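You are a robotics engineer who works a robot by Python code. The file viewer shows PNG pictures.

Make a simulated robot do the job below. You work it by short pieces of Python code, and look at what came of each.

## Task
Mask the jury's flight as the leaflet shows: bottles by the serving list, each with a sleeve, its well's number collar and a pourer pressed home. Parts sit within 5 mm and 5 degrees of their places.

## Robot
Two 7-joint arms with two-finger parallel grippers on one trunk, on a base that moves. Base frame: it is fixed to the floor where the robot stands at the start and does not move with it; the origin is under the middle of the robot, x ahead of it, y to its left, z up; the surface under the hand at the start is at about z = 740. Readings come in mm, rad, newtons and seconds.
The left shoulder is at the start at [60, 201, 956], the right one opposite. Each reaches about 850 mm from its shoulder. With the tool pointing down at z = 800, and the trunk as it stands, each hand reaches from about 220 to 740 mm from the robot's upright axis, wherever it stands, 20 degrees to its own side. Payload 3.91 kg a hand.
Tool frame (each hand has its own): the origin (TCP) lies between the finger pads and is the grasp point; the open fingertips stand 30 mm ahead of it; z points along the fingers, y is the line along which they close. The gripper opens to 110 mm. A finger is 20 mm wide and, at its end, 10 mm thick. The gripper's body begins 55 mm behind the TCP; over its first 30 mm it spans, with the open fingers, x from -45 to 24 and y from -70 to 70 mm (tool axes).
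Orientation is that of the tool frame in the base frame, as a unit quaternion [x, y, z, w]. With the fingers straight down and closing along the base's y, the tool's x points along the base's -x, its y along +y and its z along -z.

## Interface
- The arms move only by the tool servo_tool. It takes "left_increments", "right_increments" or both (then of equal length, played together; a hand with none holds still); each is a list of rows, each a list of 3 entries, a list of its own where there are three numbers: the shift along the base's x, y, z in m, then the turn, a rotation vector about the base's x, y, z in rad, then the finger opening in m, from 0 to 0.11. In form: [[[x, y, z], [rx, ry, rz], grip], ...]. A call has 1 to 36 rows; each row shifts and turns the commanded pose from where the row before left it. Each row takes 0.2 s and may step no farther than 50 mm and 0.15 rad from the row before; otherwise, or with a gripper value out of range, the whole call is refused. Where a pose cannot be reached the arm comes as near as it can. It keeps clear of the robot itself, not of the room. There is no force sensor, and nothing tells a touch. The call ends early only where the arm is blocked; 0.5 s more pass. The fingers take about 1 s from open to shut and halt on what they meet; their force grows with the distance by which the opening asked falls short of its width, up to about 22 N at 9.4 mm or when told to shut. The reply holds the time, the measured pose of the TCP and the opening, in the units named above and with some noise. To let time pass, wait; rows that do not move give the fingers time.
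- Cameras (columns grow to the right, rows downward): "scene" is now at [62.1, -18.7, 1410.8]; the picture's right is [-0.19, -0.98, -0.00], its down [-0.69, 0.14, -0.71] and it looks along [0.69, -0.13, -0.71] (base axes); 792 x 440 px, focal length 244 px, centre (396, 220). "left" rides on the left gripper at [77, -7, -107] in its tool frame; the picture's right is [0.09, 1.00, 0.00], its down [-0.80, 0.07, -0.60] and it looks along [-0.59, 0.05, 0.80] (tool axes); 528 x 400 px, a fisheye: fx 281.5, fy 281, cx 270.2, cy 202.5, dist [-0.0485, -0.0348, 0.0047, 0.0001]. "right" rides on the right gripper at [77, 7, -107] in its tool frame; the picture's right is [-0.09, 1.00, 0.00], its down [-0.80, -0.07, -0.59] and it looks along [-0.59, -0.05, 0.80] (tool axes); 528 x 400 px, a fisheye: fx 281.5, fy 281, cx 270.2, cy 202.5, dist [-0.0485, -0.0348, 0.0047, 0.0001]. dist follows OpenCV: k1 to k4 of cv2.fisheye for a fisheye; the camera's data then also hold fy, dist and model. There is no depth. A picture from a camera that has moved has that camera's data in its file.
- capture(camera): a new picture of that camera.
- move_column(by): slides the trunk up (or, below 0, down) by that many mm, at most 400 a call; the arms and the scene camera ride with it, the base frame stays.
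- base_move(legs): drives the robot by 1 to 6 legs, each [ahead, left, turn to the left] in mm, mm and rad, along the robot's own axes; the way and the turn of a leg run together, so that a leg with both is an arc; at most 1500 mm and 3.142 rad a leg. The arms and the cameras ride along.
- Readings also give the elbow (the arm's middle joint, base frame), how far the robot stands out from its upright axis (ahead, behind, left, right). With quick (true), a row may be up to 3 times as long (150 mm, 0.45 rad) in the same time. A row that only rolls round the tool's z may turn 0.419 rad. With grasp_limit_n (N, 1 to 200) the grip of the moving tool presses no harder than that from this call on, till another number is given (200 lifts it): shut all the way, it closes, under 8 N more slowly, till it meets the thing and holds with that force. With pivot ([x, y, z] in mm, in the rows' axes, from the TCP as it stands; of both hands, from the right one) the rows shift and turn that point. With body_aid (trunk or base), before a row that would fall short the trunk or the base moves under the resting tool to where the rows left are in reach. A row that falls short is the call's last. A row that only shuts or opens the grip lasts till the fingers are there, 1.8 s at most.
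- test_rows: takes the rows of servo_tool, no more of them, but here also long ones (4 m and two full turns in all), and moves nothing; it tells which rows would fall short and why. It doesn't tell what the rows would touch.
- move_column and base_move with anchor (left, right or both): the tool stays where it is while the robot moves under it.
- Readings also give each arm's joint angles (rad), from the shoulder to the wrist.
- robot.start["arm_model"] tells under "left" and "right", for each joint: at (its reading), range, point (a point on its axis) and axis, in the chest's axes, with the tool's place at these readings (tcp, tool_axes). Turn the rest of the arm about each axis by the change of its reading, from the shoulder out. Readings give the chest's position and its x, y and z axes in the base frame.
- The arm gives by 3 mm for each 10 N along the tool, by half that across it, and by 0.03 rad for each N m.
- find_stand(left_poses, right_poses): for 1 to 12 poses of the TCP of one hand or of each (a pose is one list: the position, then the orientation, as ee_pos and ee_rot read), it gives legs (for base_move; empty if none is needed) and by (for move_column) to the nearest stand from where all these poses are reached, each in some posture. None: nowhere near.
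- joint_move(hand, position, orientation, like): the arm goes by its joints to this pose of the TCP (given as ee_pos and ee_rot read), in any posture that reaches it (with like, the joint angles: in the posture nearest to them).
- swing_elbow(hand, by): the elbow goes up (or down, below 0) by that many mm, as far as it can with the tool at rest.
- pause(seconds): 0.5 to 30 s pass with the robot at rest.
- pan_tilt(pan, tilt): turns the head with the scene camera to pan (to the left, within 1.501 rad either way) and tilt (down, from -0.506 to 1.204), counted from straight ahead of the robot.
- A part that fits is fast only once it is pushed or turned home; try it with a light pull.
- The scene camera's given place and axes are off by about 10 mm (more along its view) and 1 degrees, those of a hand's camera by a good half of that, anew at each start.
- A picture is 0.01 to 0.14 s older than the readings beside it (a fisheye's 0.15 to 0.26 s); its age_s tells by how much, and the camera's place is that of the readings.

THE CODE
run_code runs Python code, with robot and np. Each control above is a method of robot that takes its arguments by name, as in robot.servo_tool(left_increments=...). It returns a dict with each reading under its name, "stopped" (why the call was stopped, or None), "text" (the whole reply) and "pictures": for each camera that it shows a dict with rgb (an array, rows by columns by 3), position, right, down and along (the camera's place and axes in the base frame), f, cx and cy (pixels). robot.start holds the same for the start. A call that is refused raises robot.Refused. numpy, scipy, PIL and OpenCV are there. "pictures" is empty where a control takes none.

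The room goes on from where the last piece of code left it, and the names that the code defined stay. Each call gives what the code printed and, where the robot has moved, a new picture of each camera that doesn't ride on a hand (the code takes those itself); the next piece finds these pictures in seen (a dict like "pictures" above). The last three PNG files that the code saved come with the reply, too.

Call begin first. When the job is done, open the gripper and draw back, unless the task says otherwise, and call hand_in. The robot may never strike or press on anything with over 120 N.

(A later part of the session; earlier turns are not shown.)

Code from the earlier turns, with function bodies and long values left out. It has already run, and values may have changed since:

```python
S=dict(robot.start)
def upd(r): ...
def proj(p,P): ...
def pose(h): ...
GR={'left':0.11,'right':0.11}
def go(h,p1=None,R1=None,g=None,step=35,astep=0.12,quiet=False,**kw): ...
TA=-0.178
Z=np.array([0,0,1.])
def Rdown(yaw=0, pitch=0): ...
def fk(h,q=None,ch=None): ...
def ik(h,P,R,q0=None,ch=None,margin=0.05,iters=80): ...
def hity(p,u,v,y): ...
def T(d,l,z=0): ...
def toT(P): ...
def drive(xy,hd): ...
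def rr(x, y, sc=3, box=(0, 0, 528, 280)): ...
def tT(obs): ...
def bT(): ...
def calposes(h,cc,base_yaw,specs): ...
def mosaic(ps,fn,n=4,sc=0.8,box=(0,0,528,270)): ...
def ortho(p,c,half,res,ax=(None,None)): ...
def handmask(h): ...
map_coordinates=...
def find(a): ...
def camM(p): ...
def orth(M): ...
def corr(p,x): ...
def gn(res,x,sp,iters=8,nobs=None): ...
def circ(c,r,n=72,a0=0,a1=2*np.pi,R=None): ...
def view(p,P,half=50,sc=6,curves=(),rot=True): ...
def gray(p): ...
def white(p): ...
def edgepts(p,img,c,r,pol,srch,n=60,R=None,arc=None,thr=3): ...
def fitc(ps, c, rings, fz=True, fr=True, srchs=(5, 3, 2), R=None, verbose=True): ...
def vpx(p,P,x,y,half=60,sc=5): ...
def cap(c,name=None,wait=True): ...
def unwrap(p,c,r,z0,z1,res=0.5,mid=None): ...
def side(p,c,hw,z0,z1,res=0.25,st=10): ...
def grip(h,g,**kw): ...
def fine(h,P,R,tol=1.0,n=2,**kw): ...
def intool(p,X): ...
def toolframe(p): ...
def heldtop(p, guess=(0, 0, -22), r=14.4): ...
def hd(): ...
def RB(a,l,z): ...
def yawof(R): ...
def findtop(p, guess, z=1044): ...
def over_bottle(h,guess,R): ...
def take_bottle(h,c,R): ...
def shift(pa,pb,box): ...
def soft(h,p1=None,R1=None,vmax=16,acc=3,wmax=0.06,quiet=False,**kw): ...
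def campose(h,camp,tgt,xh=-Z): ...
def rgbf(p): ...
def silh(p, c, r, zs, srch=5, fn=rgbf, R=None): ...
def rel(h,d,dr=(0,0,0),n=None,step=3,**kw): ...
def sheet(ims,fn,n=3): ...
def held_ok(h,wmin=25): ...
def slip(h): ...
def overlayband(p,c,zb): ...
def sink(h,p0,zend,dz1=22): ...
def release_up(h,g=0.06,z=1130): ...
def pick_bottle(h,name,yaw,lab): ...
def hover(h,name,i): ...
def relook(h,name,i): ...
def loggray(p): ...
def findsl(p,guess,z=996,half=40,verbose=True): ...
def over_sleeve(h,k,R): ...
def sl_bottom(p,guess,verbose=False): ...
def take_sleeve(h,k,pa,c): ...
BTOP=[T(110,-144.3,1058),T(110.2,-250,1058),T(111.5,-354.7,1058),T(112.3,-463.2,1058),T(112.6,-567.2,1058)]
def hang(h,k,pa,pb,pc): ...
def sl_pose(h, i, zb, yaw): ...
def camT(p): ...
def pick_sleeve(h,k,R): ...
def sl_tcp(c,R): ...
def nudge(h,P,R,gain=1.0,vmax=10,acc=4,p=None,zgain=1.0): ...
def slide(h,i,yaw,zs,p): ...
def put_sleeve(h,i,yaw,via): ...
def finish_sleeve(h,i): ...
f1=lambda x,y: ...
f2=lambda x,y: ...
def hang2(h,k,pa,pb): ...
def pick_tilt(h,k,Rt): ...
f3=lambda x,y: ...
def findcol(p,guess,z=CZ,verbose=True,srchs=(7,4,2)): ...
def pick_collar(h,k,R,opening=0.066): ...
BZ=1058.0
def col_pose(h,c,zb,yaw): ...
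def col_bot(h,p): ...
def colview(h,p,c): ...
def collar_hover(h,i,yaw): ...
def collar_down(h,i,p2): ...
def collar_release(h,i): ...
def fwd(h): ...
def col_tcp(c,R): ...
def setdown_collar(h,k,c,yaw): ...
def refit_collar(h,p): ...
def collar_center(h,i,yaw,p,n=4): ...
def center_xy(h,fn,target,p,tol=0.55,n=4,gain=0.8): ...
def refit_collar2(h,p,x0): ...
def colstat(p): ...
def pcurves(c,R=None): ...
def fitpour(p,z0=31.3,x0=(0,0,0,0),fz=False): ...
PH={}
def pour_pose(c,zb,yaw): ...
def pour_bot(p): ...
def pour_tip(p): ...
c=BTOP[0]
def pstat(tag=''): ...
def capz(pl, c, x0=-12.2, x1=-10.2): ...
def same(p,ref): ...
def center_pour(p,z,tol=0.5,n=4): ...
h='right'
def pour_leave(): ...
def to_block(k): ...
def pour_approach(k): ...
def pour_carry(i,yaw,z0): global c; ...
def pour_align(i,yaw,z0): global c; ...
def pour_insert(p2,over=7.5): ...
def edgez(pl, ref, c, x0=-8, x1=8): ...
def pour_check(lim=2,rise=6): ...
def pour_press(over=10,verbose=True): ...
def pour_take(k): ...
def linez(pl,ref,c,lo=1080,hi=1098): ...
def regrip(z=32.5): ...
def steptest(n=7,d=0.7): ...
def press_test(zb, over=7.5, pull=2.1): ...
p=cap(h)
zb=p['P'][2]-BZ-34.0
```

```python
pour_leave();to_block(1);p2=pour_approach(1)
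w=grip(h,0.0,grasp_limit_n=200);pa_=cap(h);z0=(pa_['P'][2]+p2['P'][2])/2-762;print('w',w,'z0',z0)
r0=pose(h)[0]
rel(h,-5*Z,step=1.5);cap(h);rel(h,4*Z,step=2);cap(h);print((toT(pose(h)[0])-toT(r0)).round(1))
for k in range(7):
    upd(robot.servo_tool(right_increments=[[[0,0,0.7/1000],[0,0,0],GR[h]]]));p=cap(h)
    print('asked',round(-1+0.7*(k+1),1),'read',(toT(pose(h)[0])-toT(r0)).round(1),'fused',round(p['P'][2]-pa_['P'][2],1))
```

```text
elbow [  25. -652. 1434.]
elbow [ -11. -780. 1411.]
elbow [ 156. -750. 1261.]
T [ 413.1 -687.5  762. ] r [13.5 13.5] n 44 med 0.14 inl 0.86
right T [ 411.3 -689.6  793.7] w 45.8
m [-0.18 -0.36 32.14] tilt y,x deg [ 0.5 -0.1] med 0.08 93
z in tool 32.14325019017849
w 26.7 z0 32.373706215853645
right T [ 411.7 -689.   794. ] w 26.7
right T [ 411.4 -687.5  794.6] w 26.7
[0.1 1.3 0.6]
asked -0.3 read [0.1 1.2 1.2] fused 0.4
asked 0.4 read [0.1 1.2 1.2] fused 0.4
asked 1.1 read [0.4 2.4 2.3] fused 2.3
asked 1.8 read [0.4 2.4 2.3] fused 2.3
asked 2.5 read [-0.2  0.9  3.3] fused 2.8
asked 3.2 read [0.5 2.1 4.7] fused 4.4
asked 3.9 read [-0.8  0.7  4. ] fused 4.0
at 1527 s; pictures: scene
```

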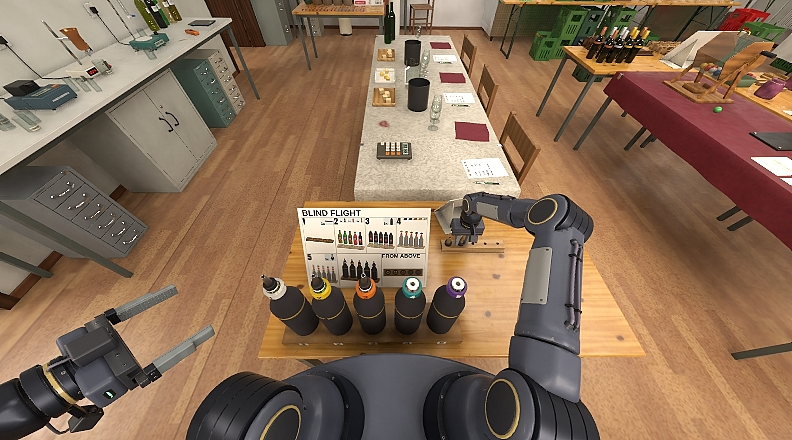

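```python
rel(h,27*Z,step=3);p4=cap(h);assert held_ok(h,20)
rel(h,40*Z,step=5);p5=cap(h);assert held_ok(h,20)
fitpour(pa_,z0);fitpour(p5,z0)
yaw=TA+0.5
p2=pour_carry(3,yaw,32.2)
```

```text
right T [ 412.5 -687.1  824.7] w 26.7
right T [ 411.2 -689.5  866.5] w 26.7
m [ 0.11  0.15 32.37] tilt y,x deg [ 0.4 -0.1] med 0.12 93
m [-0.01  0.18 32.37] tilt y,x deg [ 0.4 -0.2] med 0.12 90
right T [ 273.6 -743.1 1182.5] err [-3.   3.7  2.5] [-0.002  0.004 -0.002] w 26.7 t 1538.4
every row is in reach
elbow [ -45. -724. 1443.]
m [ 0.15  0.18 31.99] tilt y,x deg [0.2 0. ] med 0.11 86
m [ 0.06  0.19 32.2 ] tilt y,x deg [0.2 0. ] med 0.11 86
T [ 112.6 -463.5 1058. ] r [14.3   5.15] n 97 med 0.27 inl 0.89
prior [ 112.3 -463.1 1058. ]
[-0.6  2.1 13.4]
right T [ 113.6 -463.8 1109.3] w 26.7
[0.9 0.1 4.3]
off [ 0.  -0.1  4.8]
at 1549 s; pictures: scene, a.png
```

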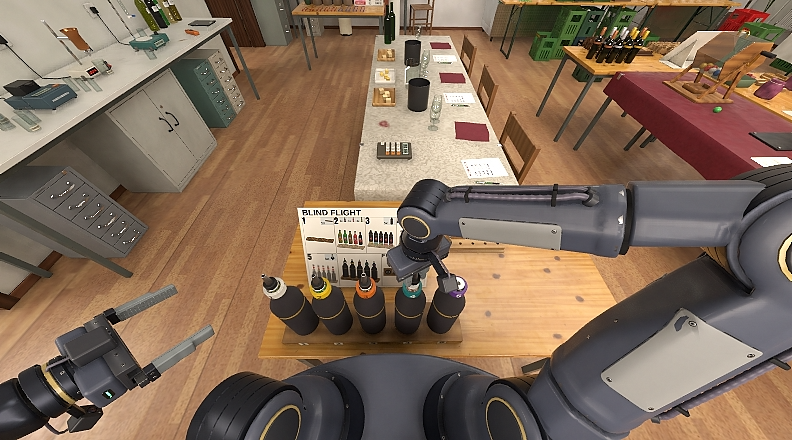

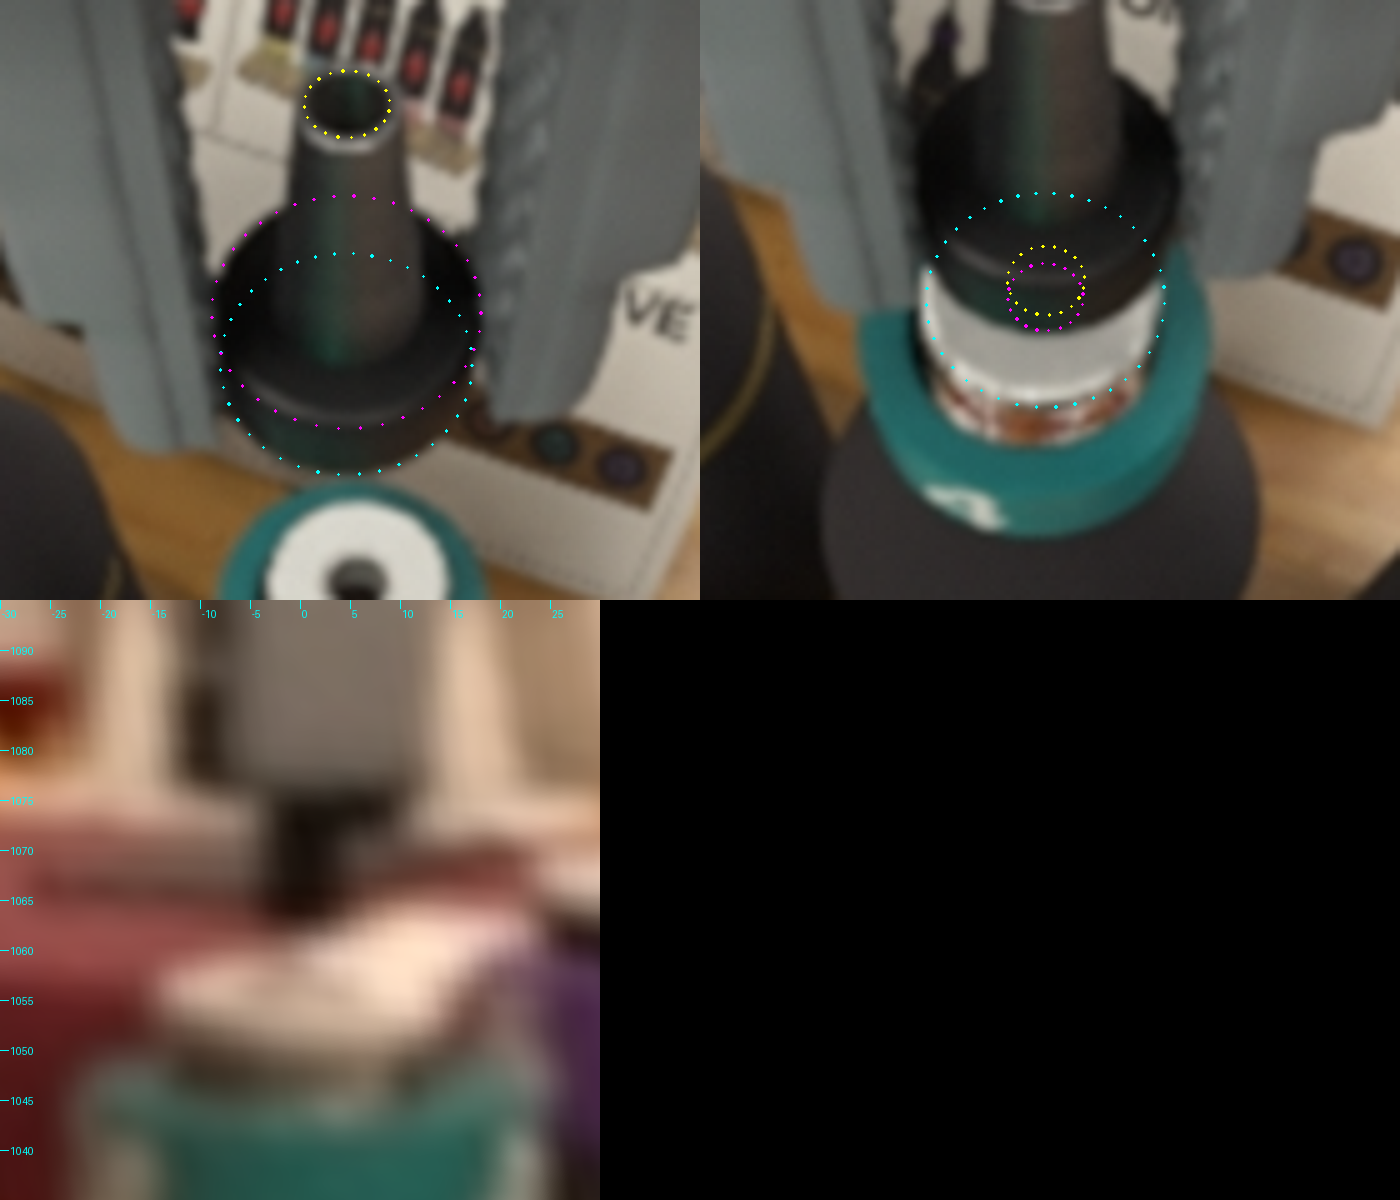

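```python
def pour_in(p2,shift=0):
    z=pour_tip(p2)[2]-BZ
    rel(h,-(z+6)*Z+shift,step=2);p3=cap(h);zb=pour_bot(p3)[2]-BZ;m,up,img=fitpour(p3,PH['m'][2]);print('cap above top',round(zb,1))
    sheet([view(p3,c,(60,60),5,[circ(c,14.3,40)])],'b.png')
    assert zb<11.5 and abs(up[0])<0.04
    return zb
zb=pour_in(p2,0.4*np.cross(Z,fwd(h)))
res=press_test(zb,pull=1.4)
```

```text
right T [ 112.4 -464.7 1098.8] w 26.7
m [ 0.12  0.15 32.2 ] tilt y,x deg [0.5 0. ] med 0.1 83
cap above top 8.3
right T [ 113.2 -464.3 1090.8] w 26.7
m [ 0.03  0.12 32.13] tilt y,x deg [0.8 0.2] med 0.13 89
pressed: tcp above top 32.6
right T [ 113.1 -464.9 1090.3] w 26.7
asked 0.0 seen 0.12 read [ 0.1 -0.6 -0.5]
asked 0.7 seen 0.18 read [ 0.2 -0.6 -0.5]
asked 1.4 seen 0.26 read [ 0.4 -0.7 -0.5]
right T [ 112.9 -463.5 1090.5] w 26.7
pressed again: seen -0.03
right T [ 112.9 -463.7 1090.5] w 26.7
at 1561 s; pictures: scene, b.png, a.png
```

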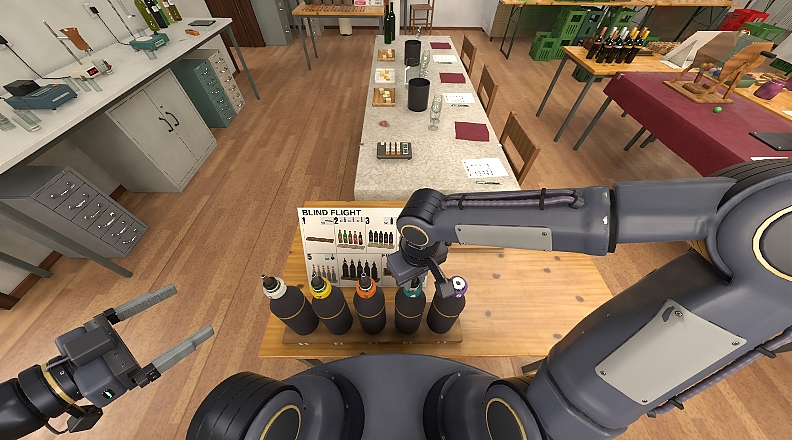

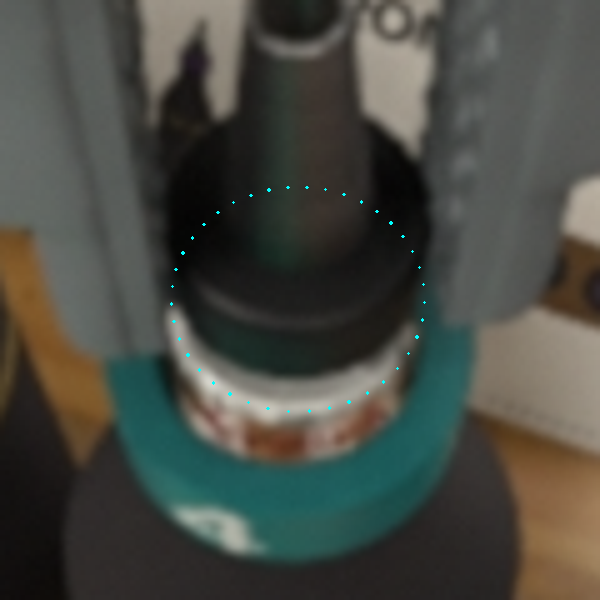

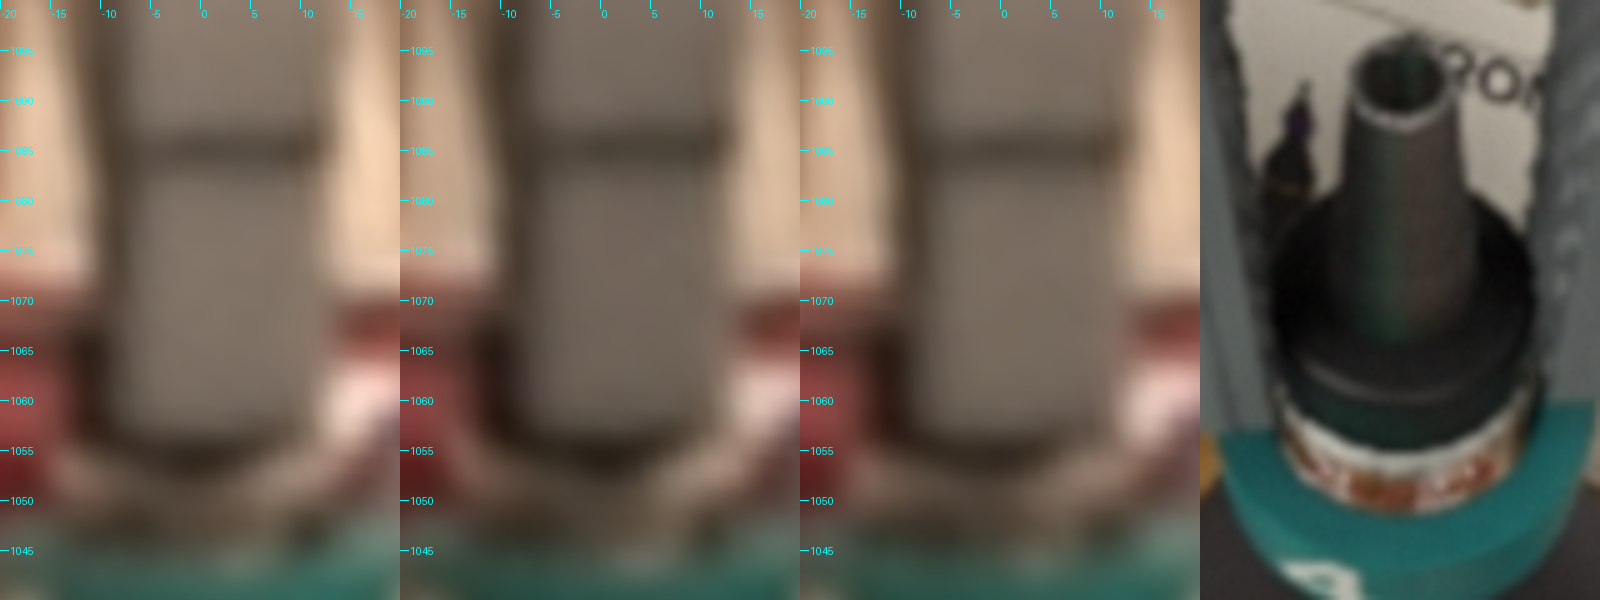

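```python
pour_leave()
go(h,T(250,-650,1190),Rdown(TA+0.3,0),step=35,quiet=True)
print(toT(pose('left')[0]))
drive(T(-195,-508,0),hd())
print(toT(pose('left')[0]))
z0=pour_take(0)
```

```text
[   3.223  -56.319 1165.6  ]
base [175.5, -145.9, -0.181] T [-192.768 -507.043] t 1567.6
[  -3.305 -147.11  1166.7  ]
elbow [ -47. -844. 1433.]
elbow [  -2. -847. 1413.]
elbow [ 171. -767. 1256.]
T [ 411.5 -637.3  762. ] r [13.5 13.5] n 44 med 0.12 inl 1.0
right T [ 411.2 -636.4  794.3] w 45.7
m [-1.56 -1.21 32.75] tilt y,x deg [1.3 0.3] med 0.06 85
right T [ 412.2 -638.4  793.8] w 45.7
m [ 0.36  0.31 32.75] tilt y,x deg [1.1 0.2] med 0.1 93
z in tool 31.806471925078768
w 26.8 z0 31.60590931486047
right T [ 412.4 -638.2  823.9] w 26.8
right T [ 413.2 -641.   862.9] w 26.8
m [ 0.46  0.17 31.61] tilt y,x deg [ 0.6 -0.2] med 0.12 93
m [ 0.34  0.13 31.61] tilt y,x deg [ 0.5 -0. ] med 0.11 91
at 1587 s; pictures: scene, b.png
```

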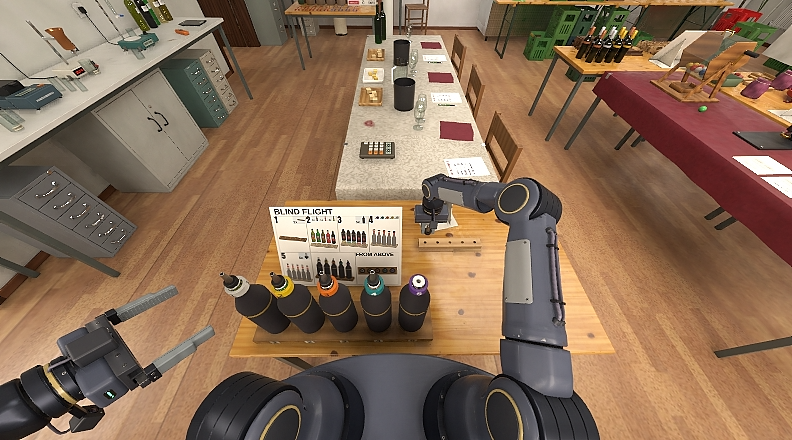

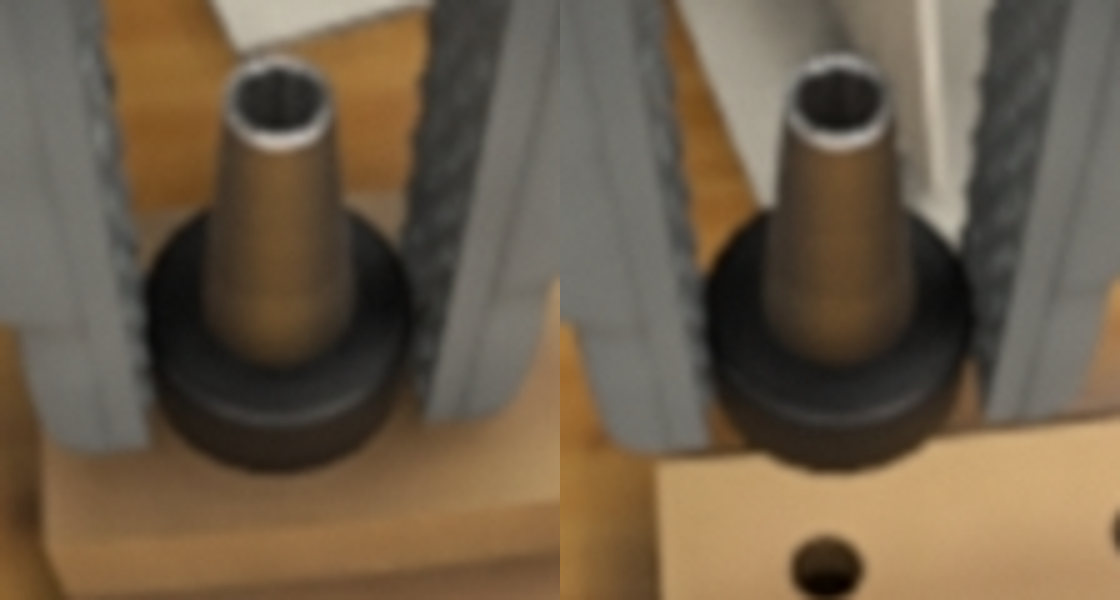

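```python
yaw=TA+0.5
p2=pour_carry(4,yaw,31.8)
```

```text
every row is in reach
elbow [ -66. -819. 1447.]
m [ 0.62  0.21 30.94] tilt y,x deg [ 0.2 -0. ] med 0.09 88
m [ 0.27  0.21 31.8 ] tilt y,x deg [ 0.7 -0.1] med 0.07 88
T [ 111.6 -567.3 1058. ] r [14.3   5.15] n 97 med 0.12 inl 0.9
prior [ 111.1 -567.3 1058. ]
[ 1.5  1.2 11.6]
right T [ 112.  -567.2 1106.8] w 26.8
[0.6 0.7 3.1]
off [-0.   0.5  3.5]
at 1602 s; pictures: scene, a.png
```

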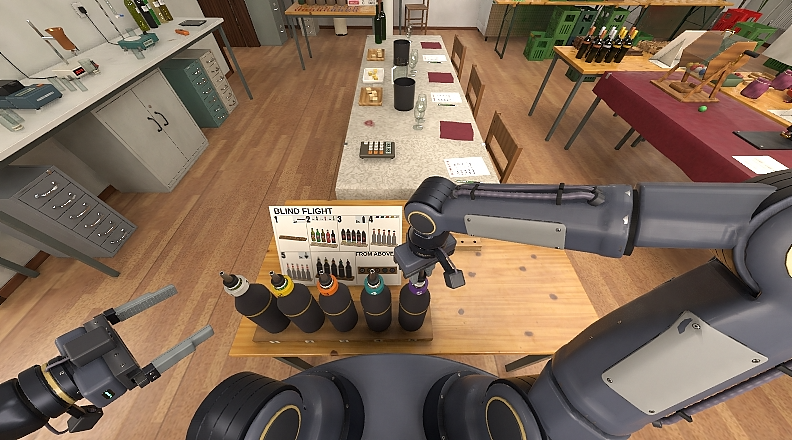

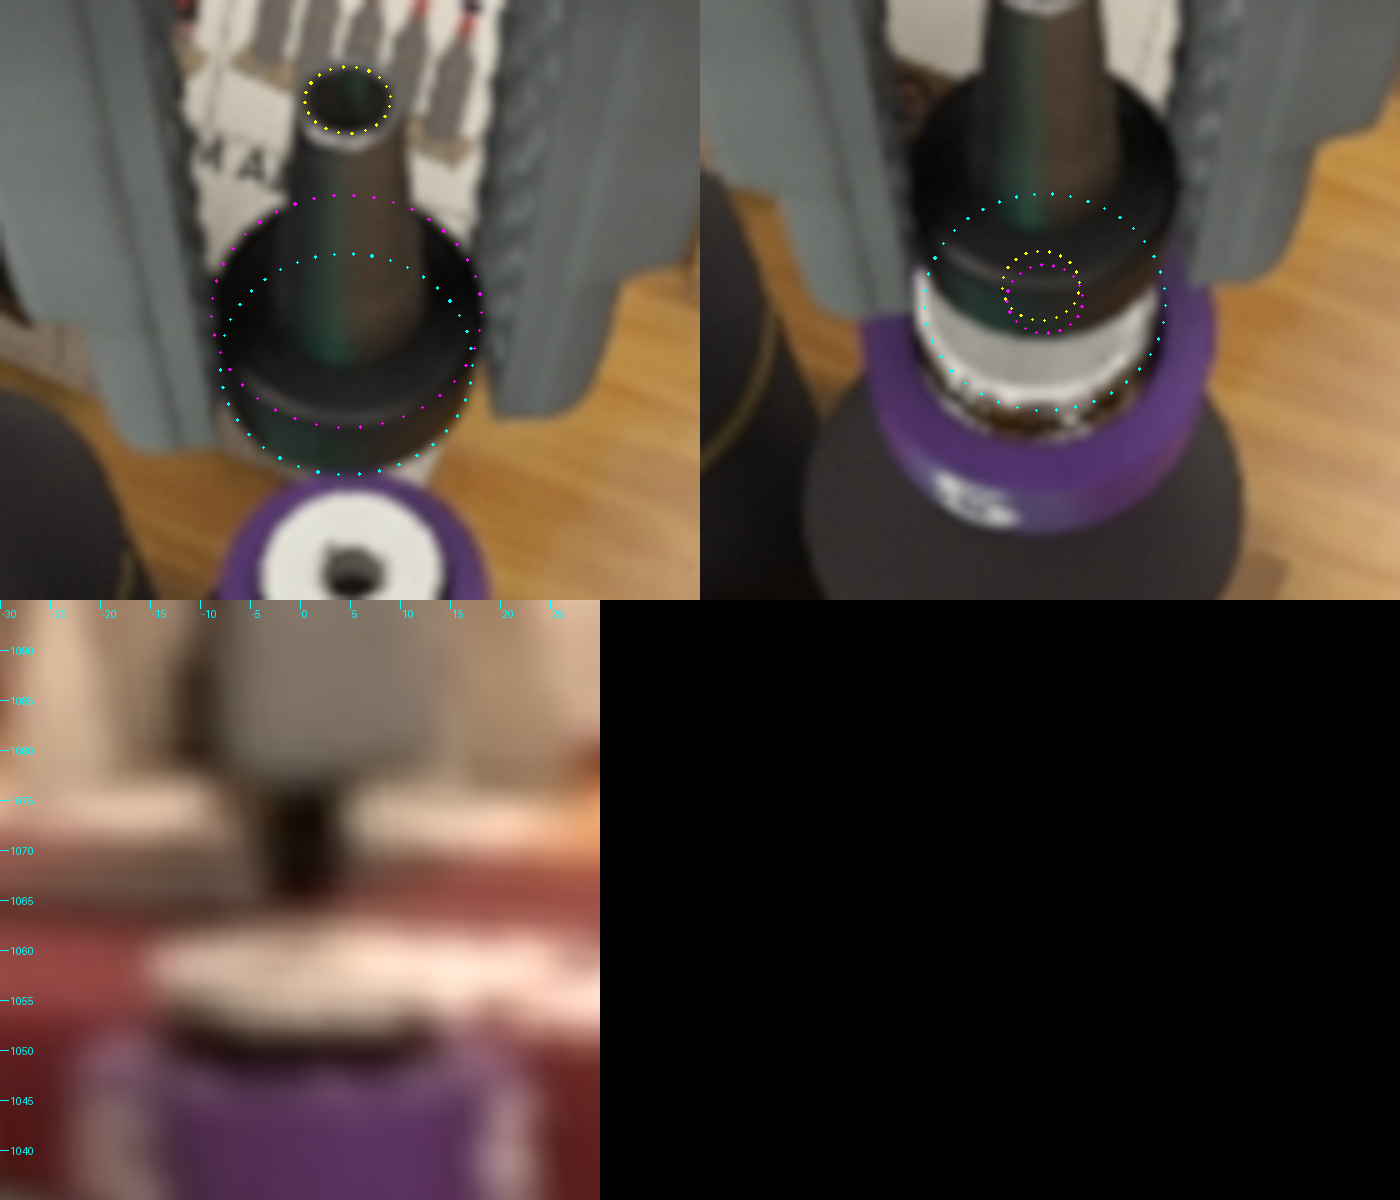

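```python
zb=pour_in(p2,0.5*np.cross(Z,fwd(h))+0.5*fwd(h))
res=press_test(zb,pull=1.5)
```

```text
right T [ 111.9 -566.7 1100. ] w 26.8
m [ 0.35  0.09 31.8 ] tilt y,x deg [ 0.9 -0.1] med 0.12 80
cap above top 10.1
right T [ 111.9 -567.2 1089.2] w 26.8
m [ 0.5   0.16 30.91] tilt y,x deg [ 0.4 -0.2] med 0.15 80
pressed: tcp above top 31.2
right T [ 111.8 -567.4 1089.2] w 26.8
asked 0.0 seen -0.07 read [ 0.2 -0.3  0. ]
asked 0.8 seen 0.01 read [-0.  -0.3  0. ]
asked 1.5 seen 0.05 read [-0.  -0.3  0.1]
right T [ 111.8 -567.2 1089.2] w 26.8
pressed again: seen -0.07
right T [ 111.7 -567.  1089.2] w 26.8
at 1615 s; pictures: scene, b.png, a.png
```

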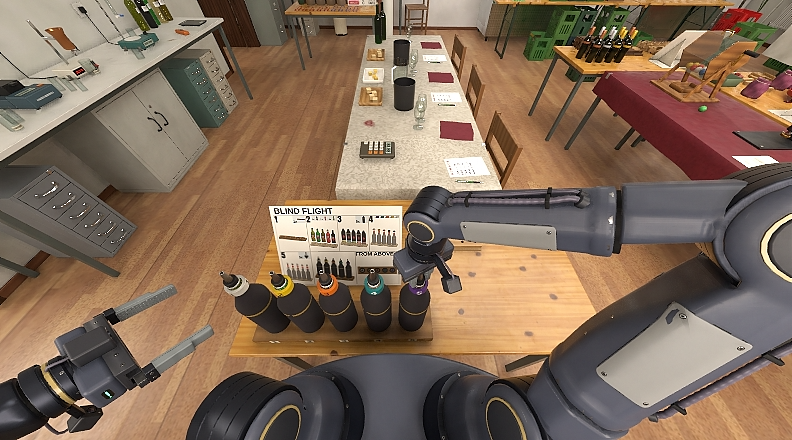

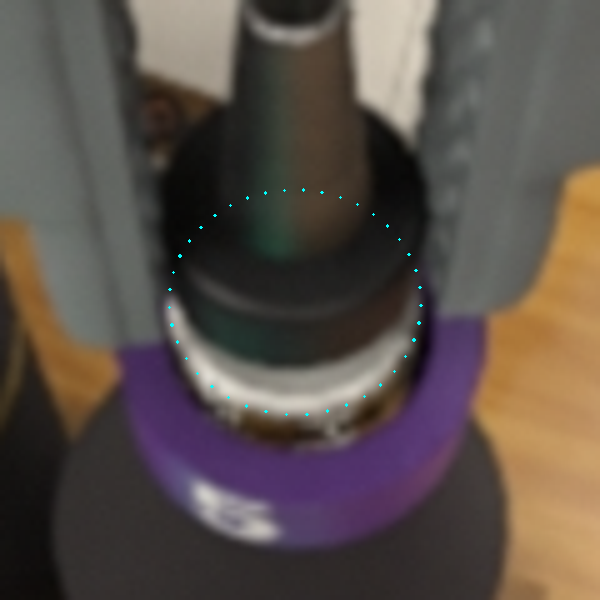

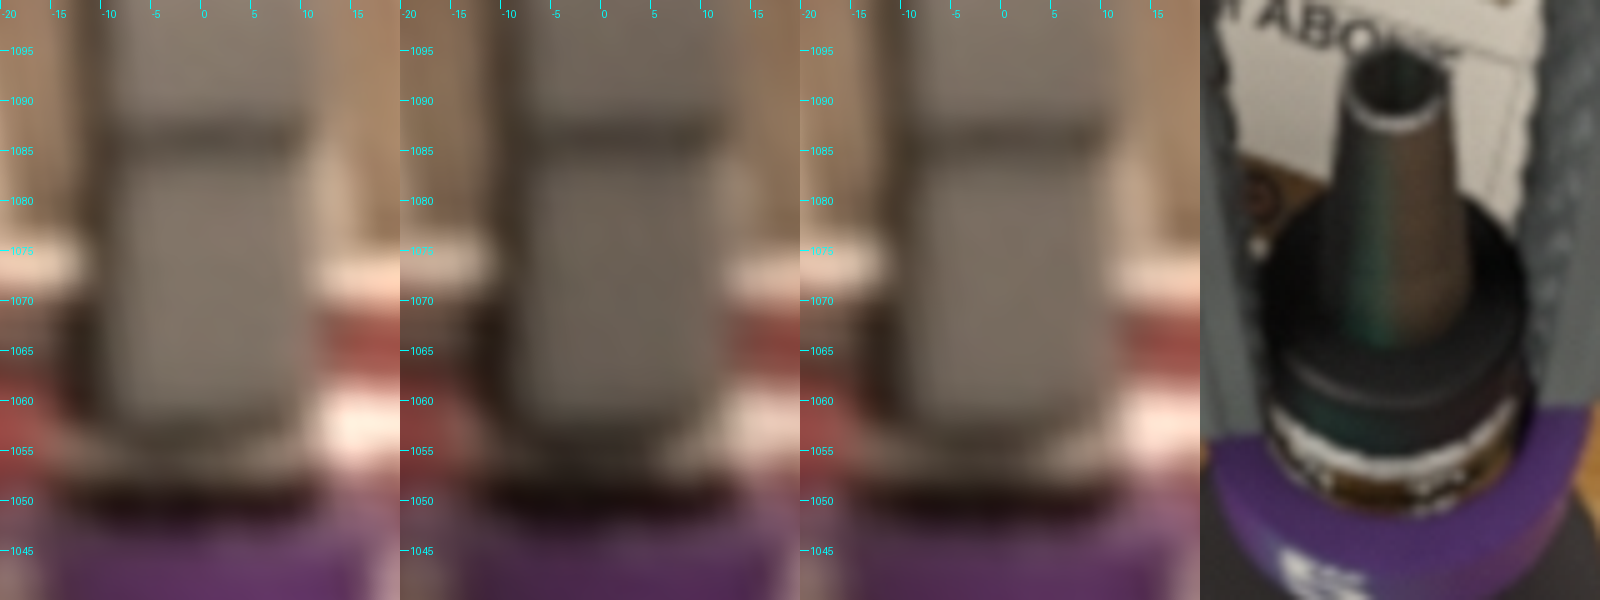

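```python
pour_leave()
drive(T(-190,-420,0),hd())
def recheck(i,yaw):
    global c
    c=BTOP[i];R=Rdown(yaw,0)
    go(h,np.r_[c[:2],1175],R,step=25,quiet=True);go(h,c+[0,0,85],R,step=15,quiet=True);p=cap(h)
    c1,_=fitc([p],c,[dict(r=13.5,pol=1,fn=gray,dz=0.5,arc=(0.3,1),thr=6),dict(r=13.5,pol=1,fn=gray,dz=12,arc=(-0.6,-0.1),thr=6)],fz=False,fr=False,srchs=(3,2,1.5))
    assert np.linalg.norm(c1-c)<3
    nudge(h,c1+[0,0,42],R,p=p,vmax=12);p1=cap(h)
    rel(h,c1+[0,0,33]-p1['P']);p2=cap(h)
    p2,m=center_pour(p2,p2['P'][2]-BZ,tol=0.6,n=3)
    w=grip(h,0.0,grasp_limit_n=200);print('w',w);assert held_ok(h,20)
    res=press_test(0,over=7.5,pull=1.5)
    pour_leave()
recheck(2,TA+0.55)
```

```text
base [187.5, -59.5, -0.186] T [-196.256 -419.884] t 1618.8
T [ 111.5 -354.4 1058. ] r [13.5 13.5] n 37 med 0.15 inl 1.0
right T [ 113.  -355.4 1092.2] w 45.6
m [ 0.12  0.85 34.5 ] tilt y,x deg [0.6 0.3] med 0.07 88
right T [ 112.9 -355.4 1092.2] w 45.6
m [ 0.21  0.84 34.5 ] tilt y,x deg [0.7 0.3] med 0.07 88
right T [ 111.5 -355.1 1093.7] w 45.6
m [ 0.32 -0.4  34.5 ] tilt y,x deg [0.2 0.2] med 0.08 86
w 26.6
right T [ 110.9 -353.9 1093.1] w 26.6
m [ 1.32  0.3  33.07] tilt y,x deg [ 0.3 -0.2] med 0.11 86
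pressed: tcp above top 35.1
right T [ 110.6 -353.7 1093.2] w 26.6
asked 0.0 seen -0.07 read [-0.5 -0.1  0.1]
asked 0.8 seen 0.0 read [-0.5 -0.1  0.1]
asked 1.5 seen -0.0 read [ 1.   1.  -1.4]
right T [ 112.3 -353.8 1091.1] w 26.6
pressed again: seen 0.06
right T [ 112.1 -353.5 1091.2] w 26.6
at 1641 s; pictures: scene, a.png
```

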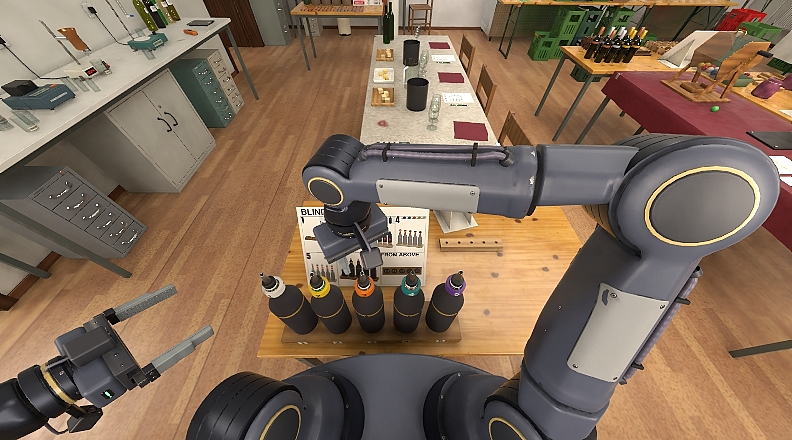

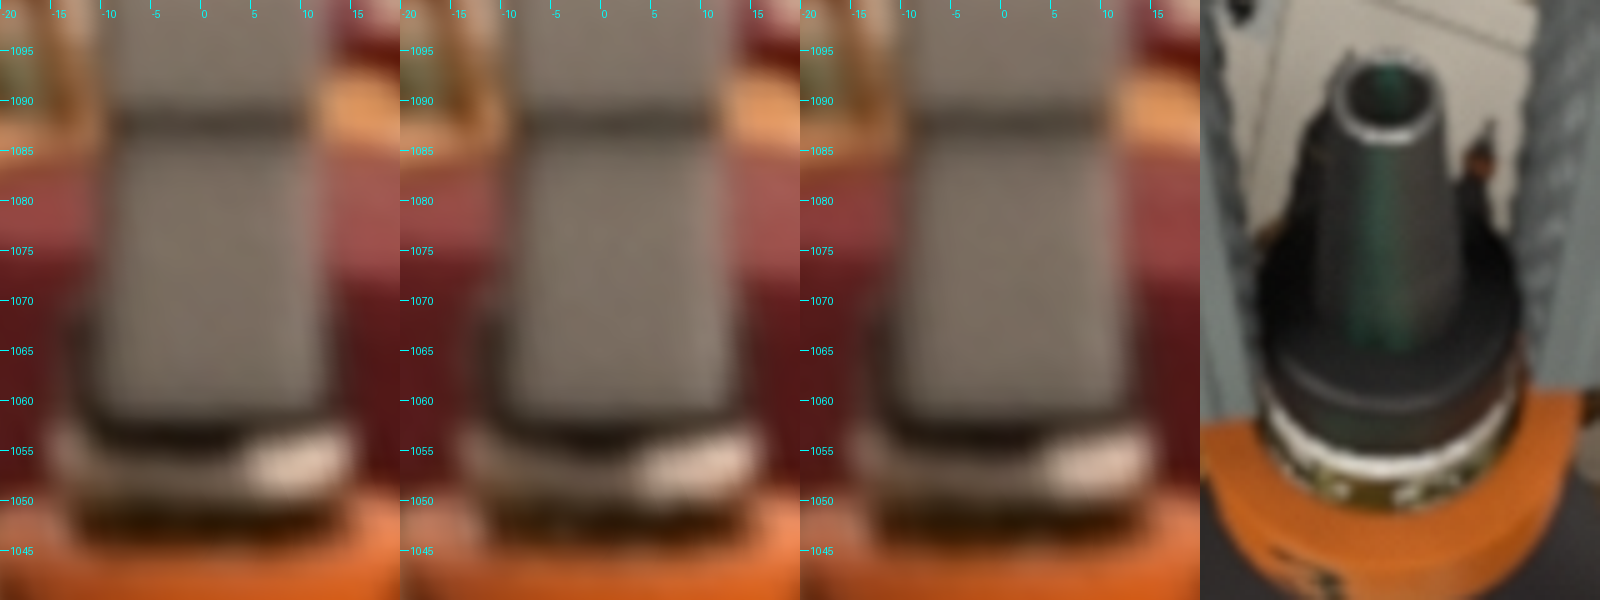

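```python
recheck(1,TA+0.7)
```

```text
T [ 110.  -248.2 1058. ] r [13.5 13.5] n 38 med 0.16 inl 1.0
right T [ 110.4 -249.1 1090.7] w 45.6
m [ 0.81  0.92 33.05] tilt y,x deg [ 1.  -0.1] med 0.07 93
right T [ 110.2 -247.6 1090.8] w 45.6
m [ 0.47 -0.92 33.05] tilt y,x deg [ 0.8 -0.1] med 0.08 88
right T [ 109.  -249.3 1090.3] w 45.6
m [ 0.04  0.04 33.05] tilt y,x deg [ 1.1 -0.1] med 0.08 93
w 26.2
right T [ 108.8 -249.3 1090.1] w 26.2
m [ 0.43  0.16 31.7 ] tilt y,x deg [ 0.8 -0.1] med 0.09 91
pressed: tcp above top 31.9
right T [ 109.2 -248.8 1090.2] w 26.2
asked 0.0 seen -0.05 read [0.5 0.5 0.1]
asked 0.8 seen 0.12 read [-1.  -0.5 -0.1]
asked 1.5 seen 2.5 read [-1.5 -0.4  1.6]
right T [ 108.8 -250.8 1090. ] w 26.2
pressed again: seen 0.41
right T [ 108.7 -250.8 1090. ] w 26.2
at 1665 s; pictures: scene, a.png
```

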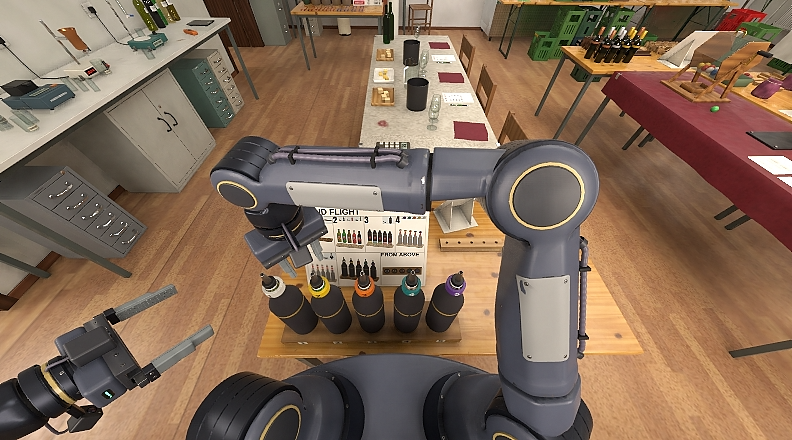

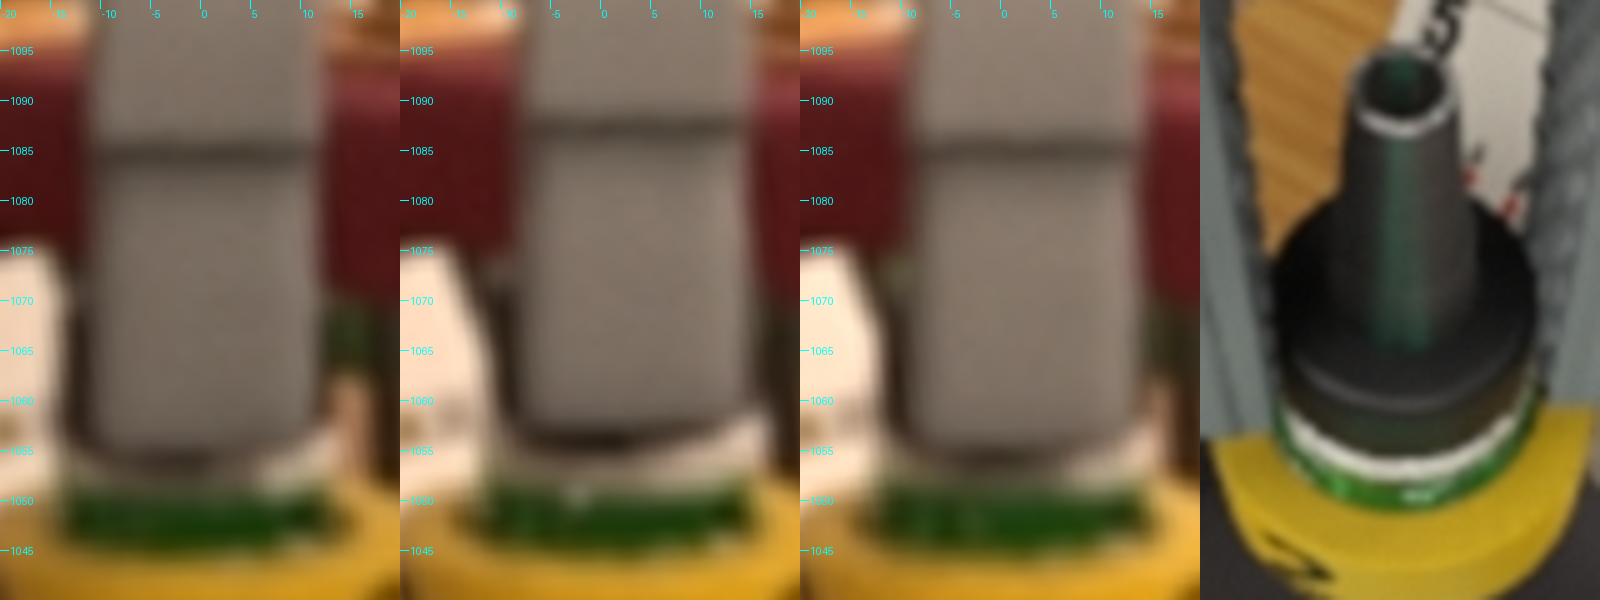

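```python
def around(i,yaw):
    global c
    c=BTOP[i];R=Rdown(yaw,0)
    go(h,np.r_[c[:2],1175],R,step=25,quiet=True);go(h,c+[0,0,85],R,step=15,quiet=True);p=cap(h)
    c1,_=fitc([p],c,[dict(r=13.5,pol=1,fn=gray,dz=0.5,arc=(0.3,1),thr=6),dict(r=13.5,pol=1,fn=gray,dz=12,arc=(-0.6,-0.1),thr=6)],fz=False,fr=False,srchs=(3,2,1.5))
    assert np.linalg.norm(c1-c)<3
    nudge(h,c1+[0,0,42],R,p=p,vmax=12);p1=cap(h)
    rel(h,c1+[0,0,32.5]-p1['P']);p2=cap(h)
    p2,m=center_pour(p2,p2['P'][2]-BZ,tol=0.6,n=3);return p2
p2=around(1,TA+0.7)
w=grip(h,0.0,grasp_limit_n=200);print('w',w)
steptest(9,0.5)
pa_=cap(h);la=cap('left')
w=grip(h,0.0,grasp_limit_n=1);robot.pause(seconds=1);pb_=cap(h);lb=cap('left');print('1 N w',S[h+'_width'])
rel(h,4*Z,step=1.5);pc_=cap(h);lc=cap('left');print('w',S[h+'_width'])
sheet([side(same(q,la),c,25,1040,1100,0.1,5) for q in (la,lb,lc)]+[view(toolframe(q),np.array([0,0,18.]),(50,60),5,[]) for q in (pa_,pb_,pc_)],'b.png',3)
```

```text
T [ 110.3 -248.4 1058. ] r [13.5 13.5] n 39 med 0.19 inl 1.0
right T [ 109.5 -248.6 1092.2] w 46.1
m [-0.16  0.24 33.79] tilt y,x deg [ 0.3 -0.1] med 0.08 93
w 26.1
asked 0.5 seen 0.01 read [0. 0. 0.]
asked 1.0 seen 0.05 read [0. 0. 0.]
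asked 1.5 seen 0.01 read [0.3 0.1 0. ]
asked 2.0 seen 0.12 read [1.6 0.6 1.1]
asked 2.5 seen 0.19 read [1.6 0.6 1.1]
asked 3.0 seen 0.19 read [1.6 0.6 1.1]
asked 3.5 seen 0.23 read [1.6 0.6 1.1]
asked 4.0 seen 0.24 read [1.6 0.6 1.1]
asked 4.5 seen 4.51 read [0.9 0.6 4. ]
1 N w 27.2
right T [ 110.4 -248.  1098.3] w 27.2
w 27.2
at 1686 s; pictures: scene, a.png, b.png
```

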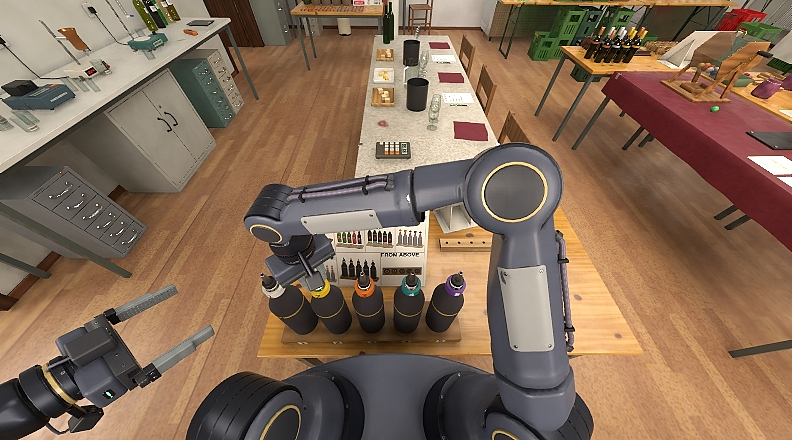

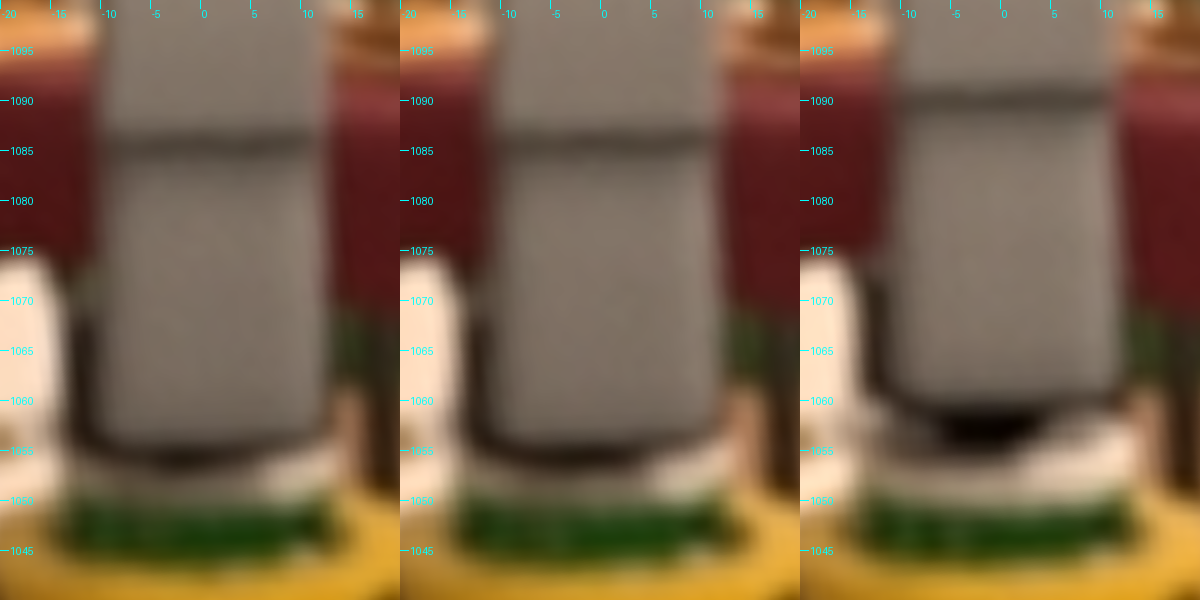

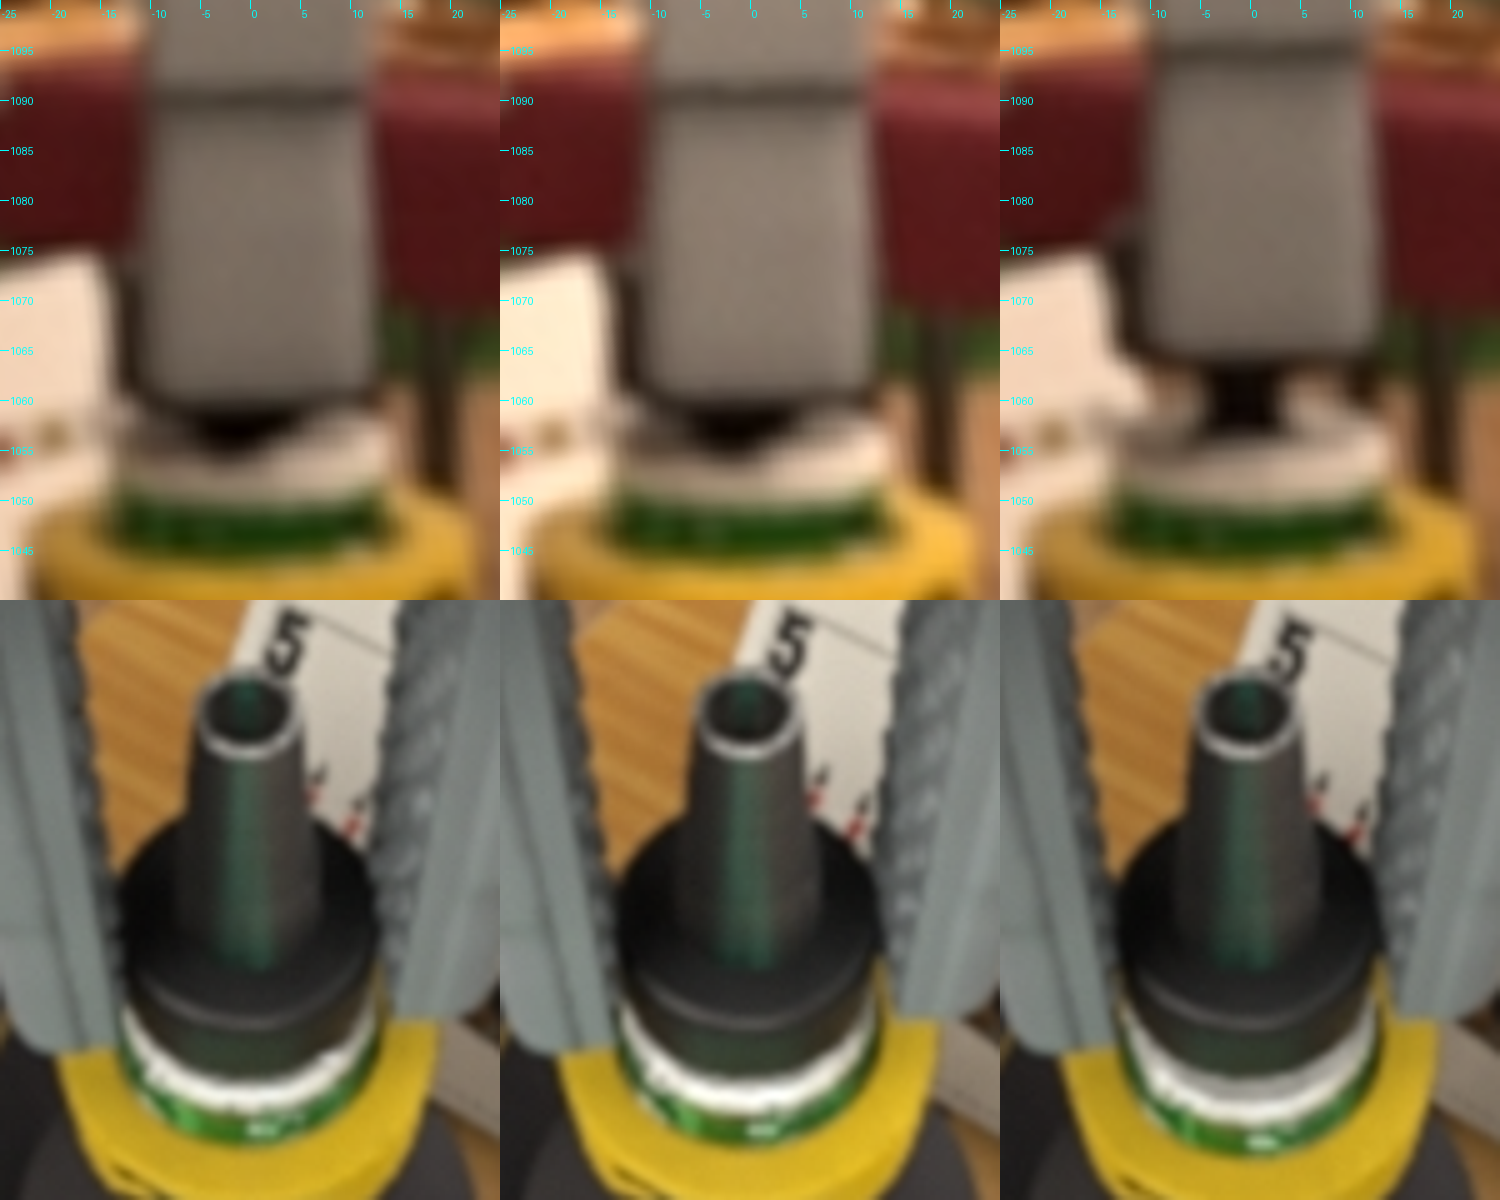

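```python
def press_pinch(zb,over=7.5):
    grip(h,0.0,grasp_limit_n=200)
    rel(h,-(zb+over)*Z,step=1.5);p=cap(h);print('pressed: tcp above top',round(p['P'][2]-BZ,1))
    rel(h,(over-1.5)*Z,step=2)
    grip(h,0.0,grasp_limit_n=1);upd(robot.pause(seconds=1));pa_=cap(h);la=cap('left');print('1 N w',S[h+'_width'])
    rel(h,7*Z,step=1.5);pb_=cap(h);lb=cap('left');print('w',S[h+'_width'],'rose',round(pb_['P'][2]-pa_['P'][2],1))
    sheet([side(same(q,la),c,25,1040,1100,0.1,5) for q in (la,lb)]+[view(toolframe(q),np.array([0,0,18.]),(50,60),5,[]) for q in (pa_,pb_)],'b.png',2)
press_pinch(8.5)
```

```text
right T [ 109.4 -249.  1091. ] w 26.0
pressed: tcp above top 33.8
right T [ 110.7 -248.7 1091.8] w 26.0
1 N w 27.1
right T [ 109.6 -249.1 1094.6] w 27.5
w 27.1 rose 4.0
at 1695 s; pictures: scene, b.png
```

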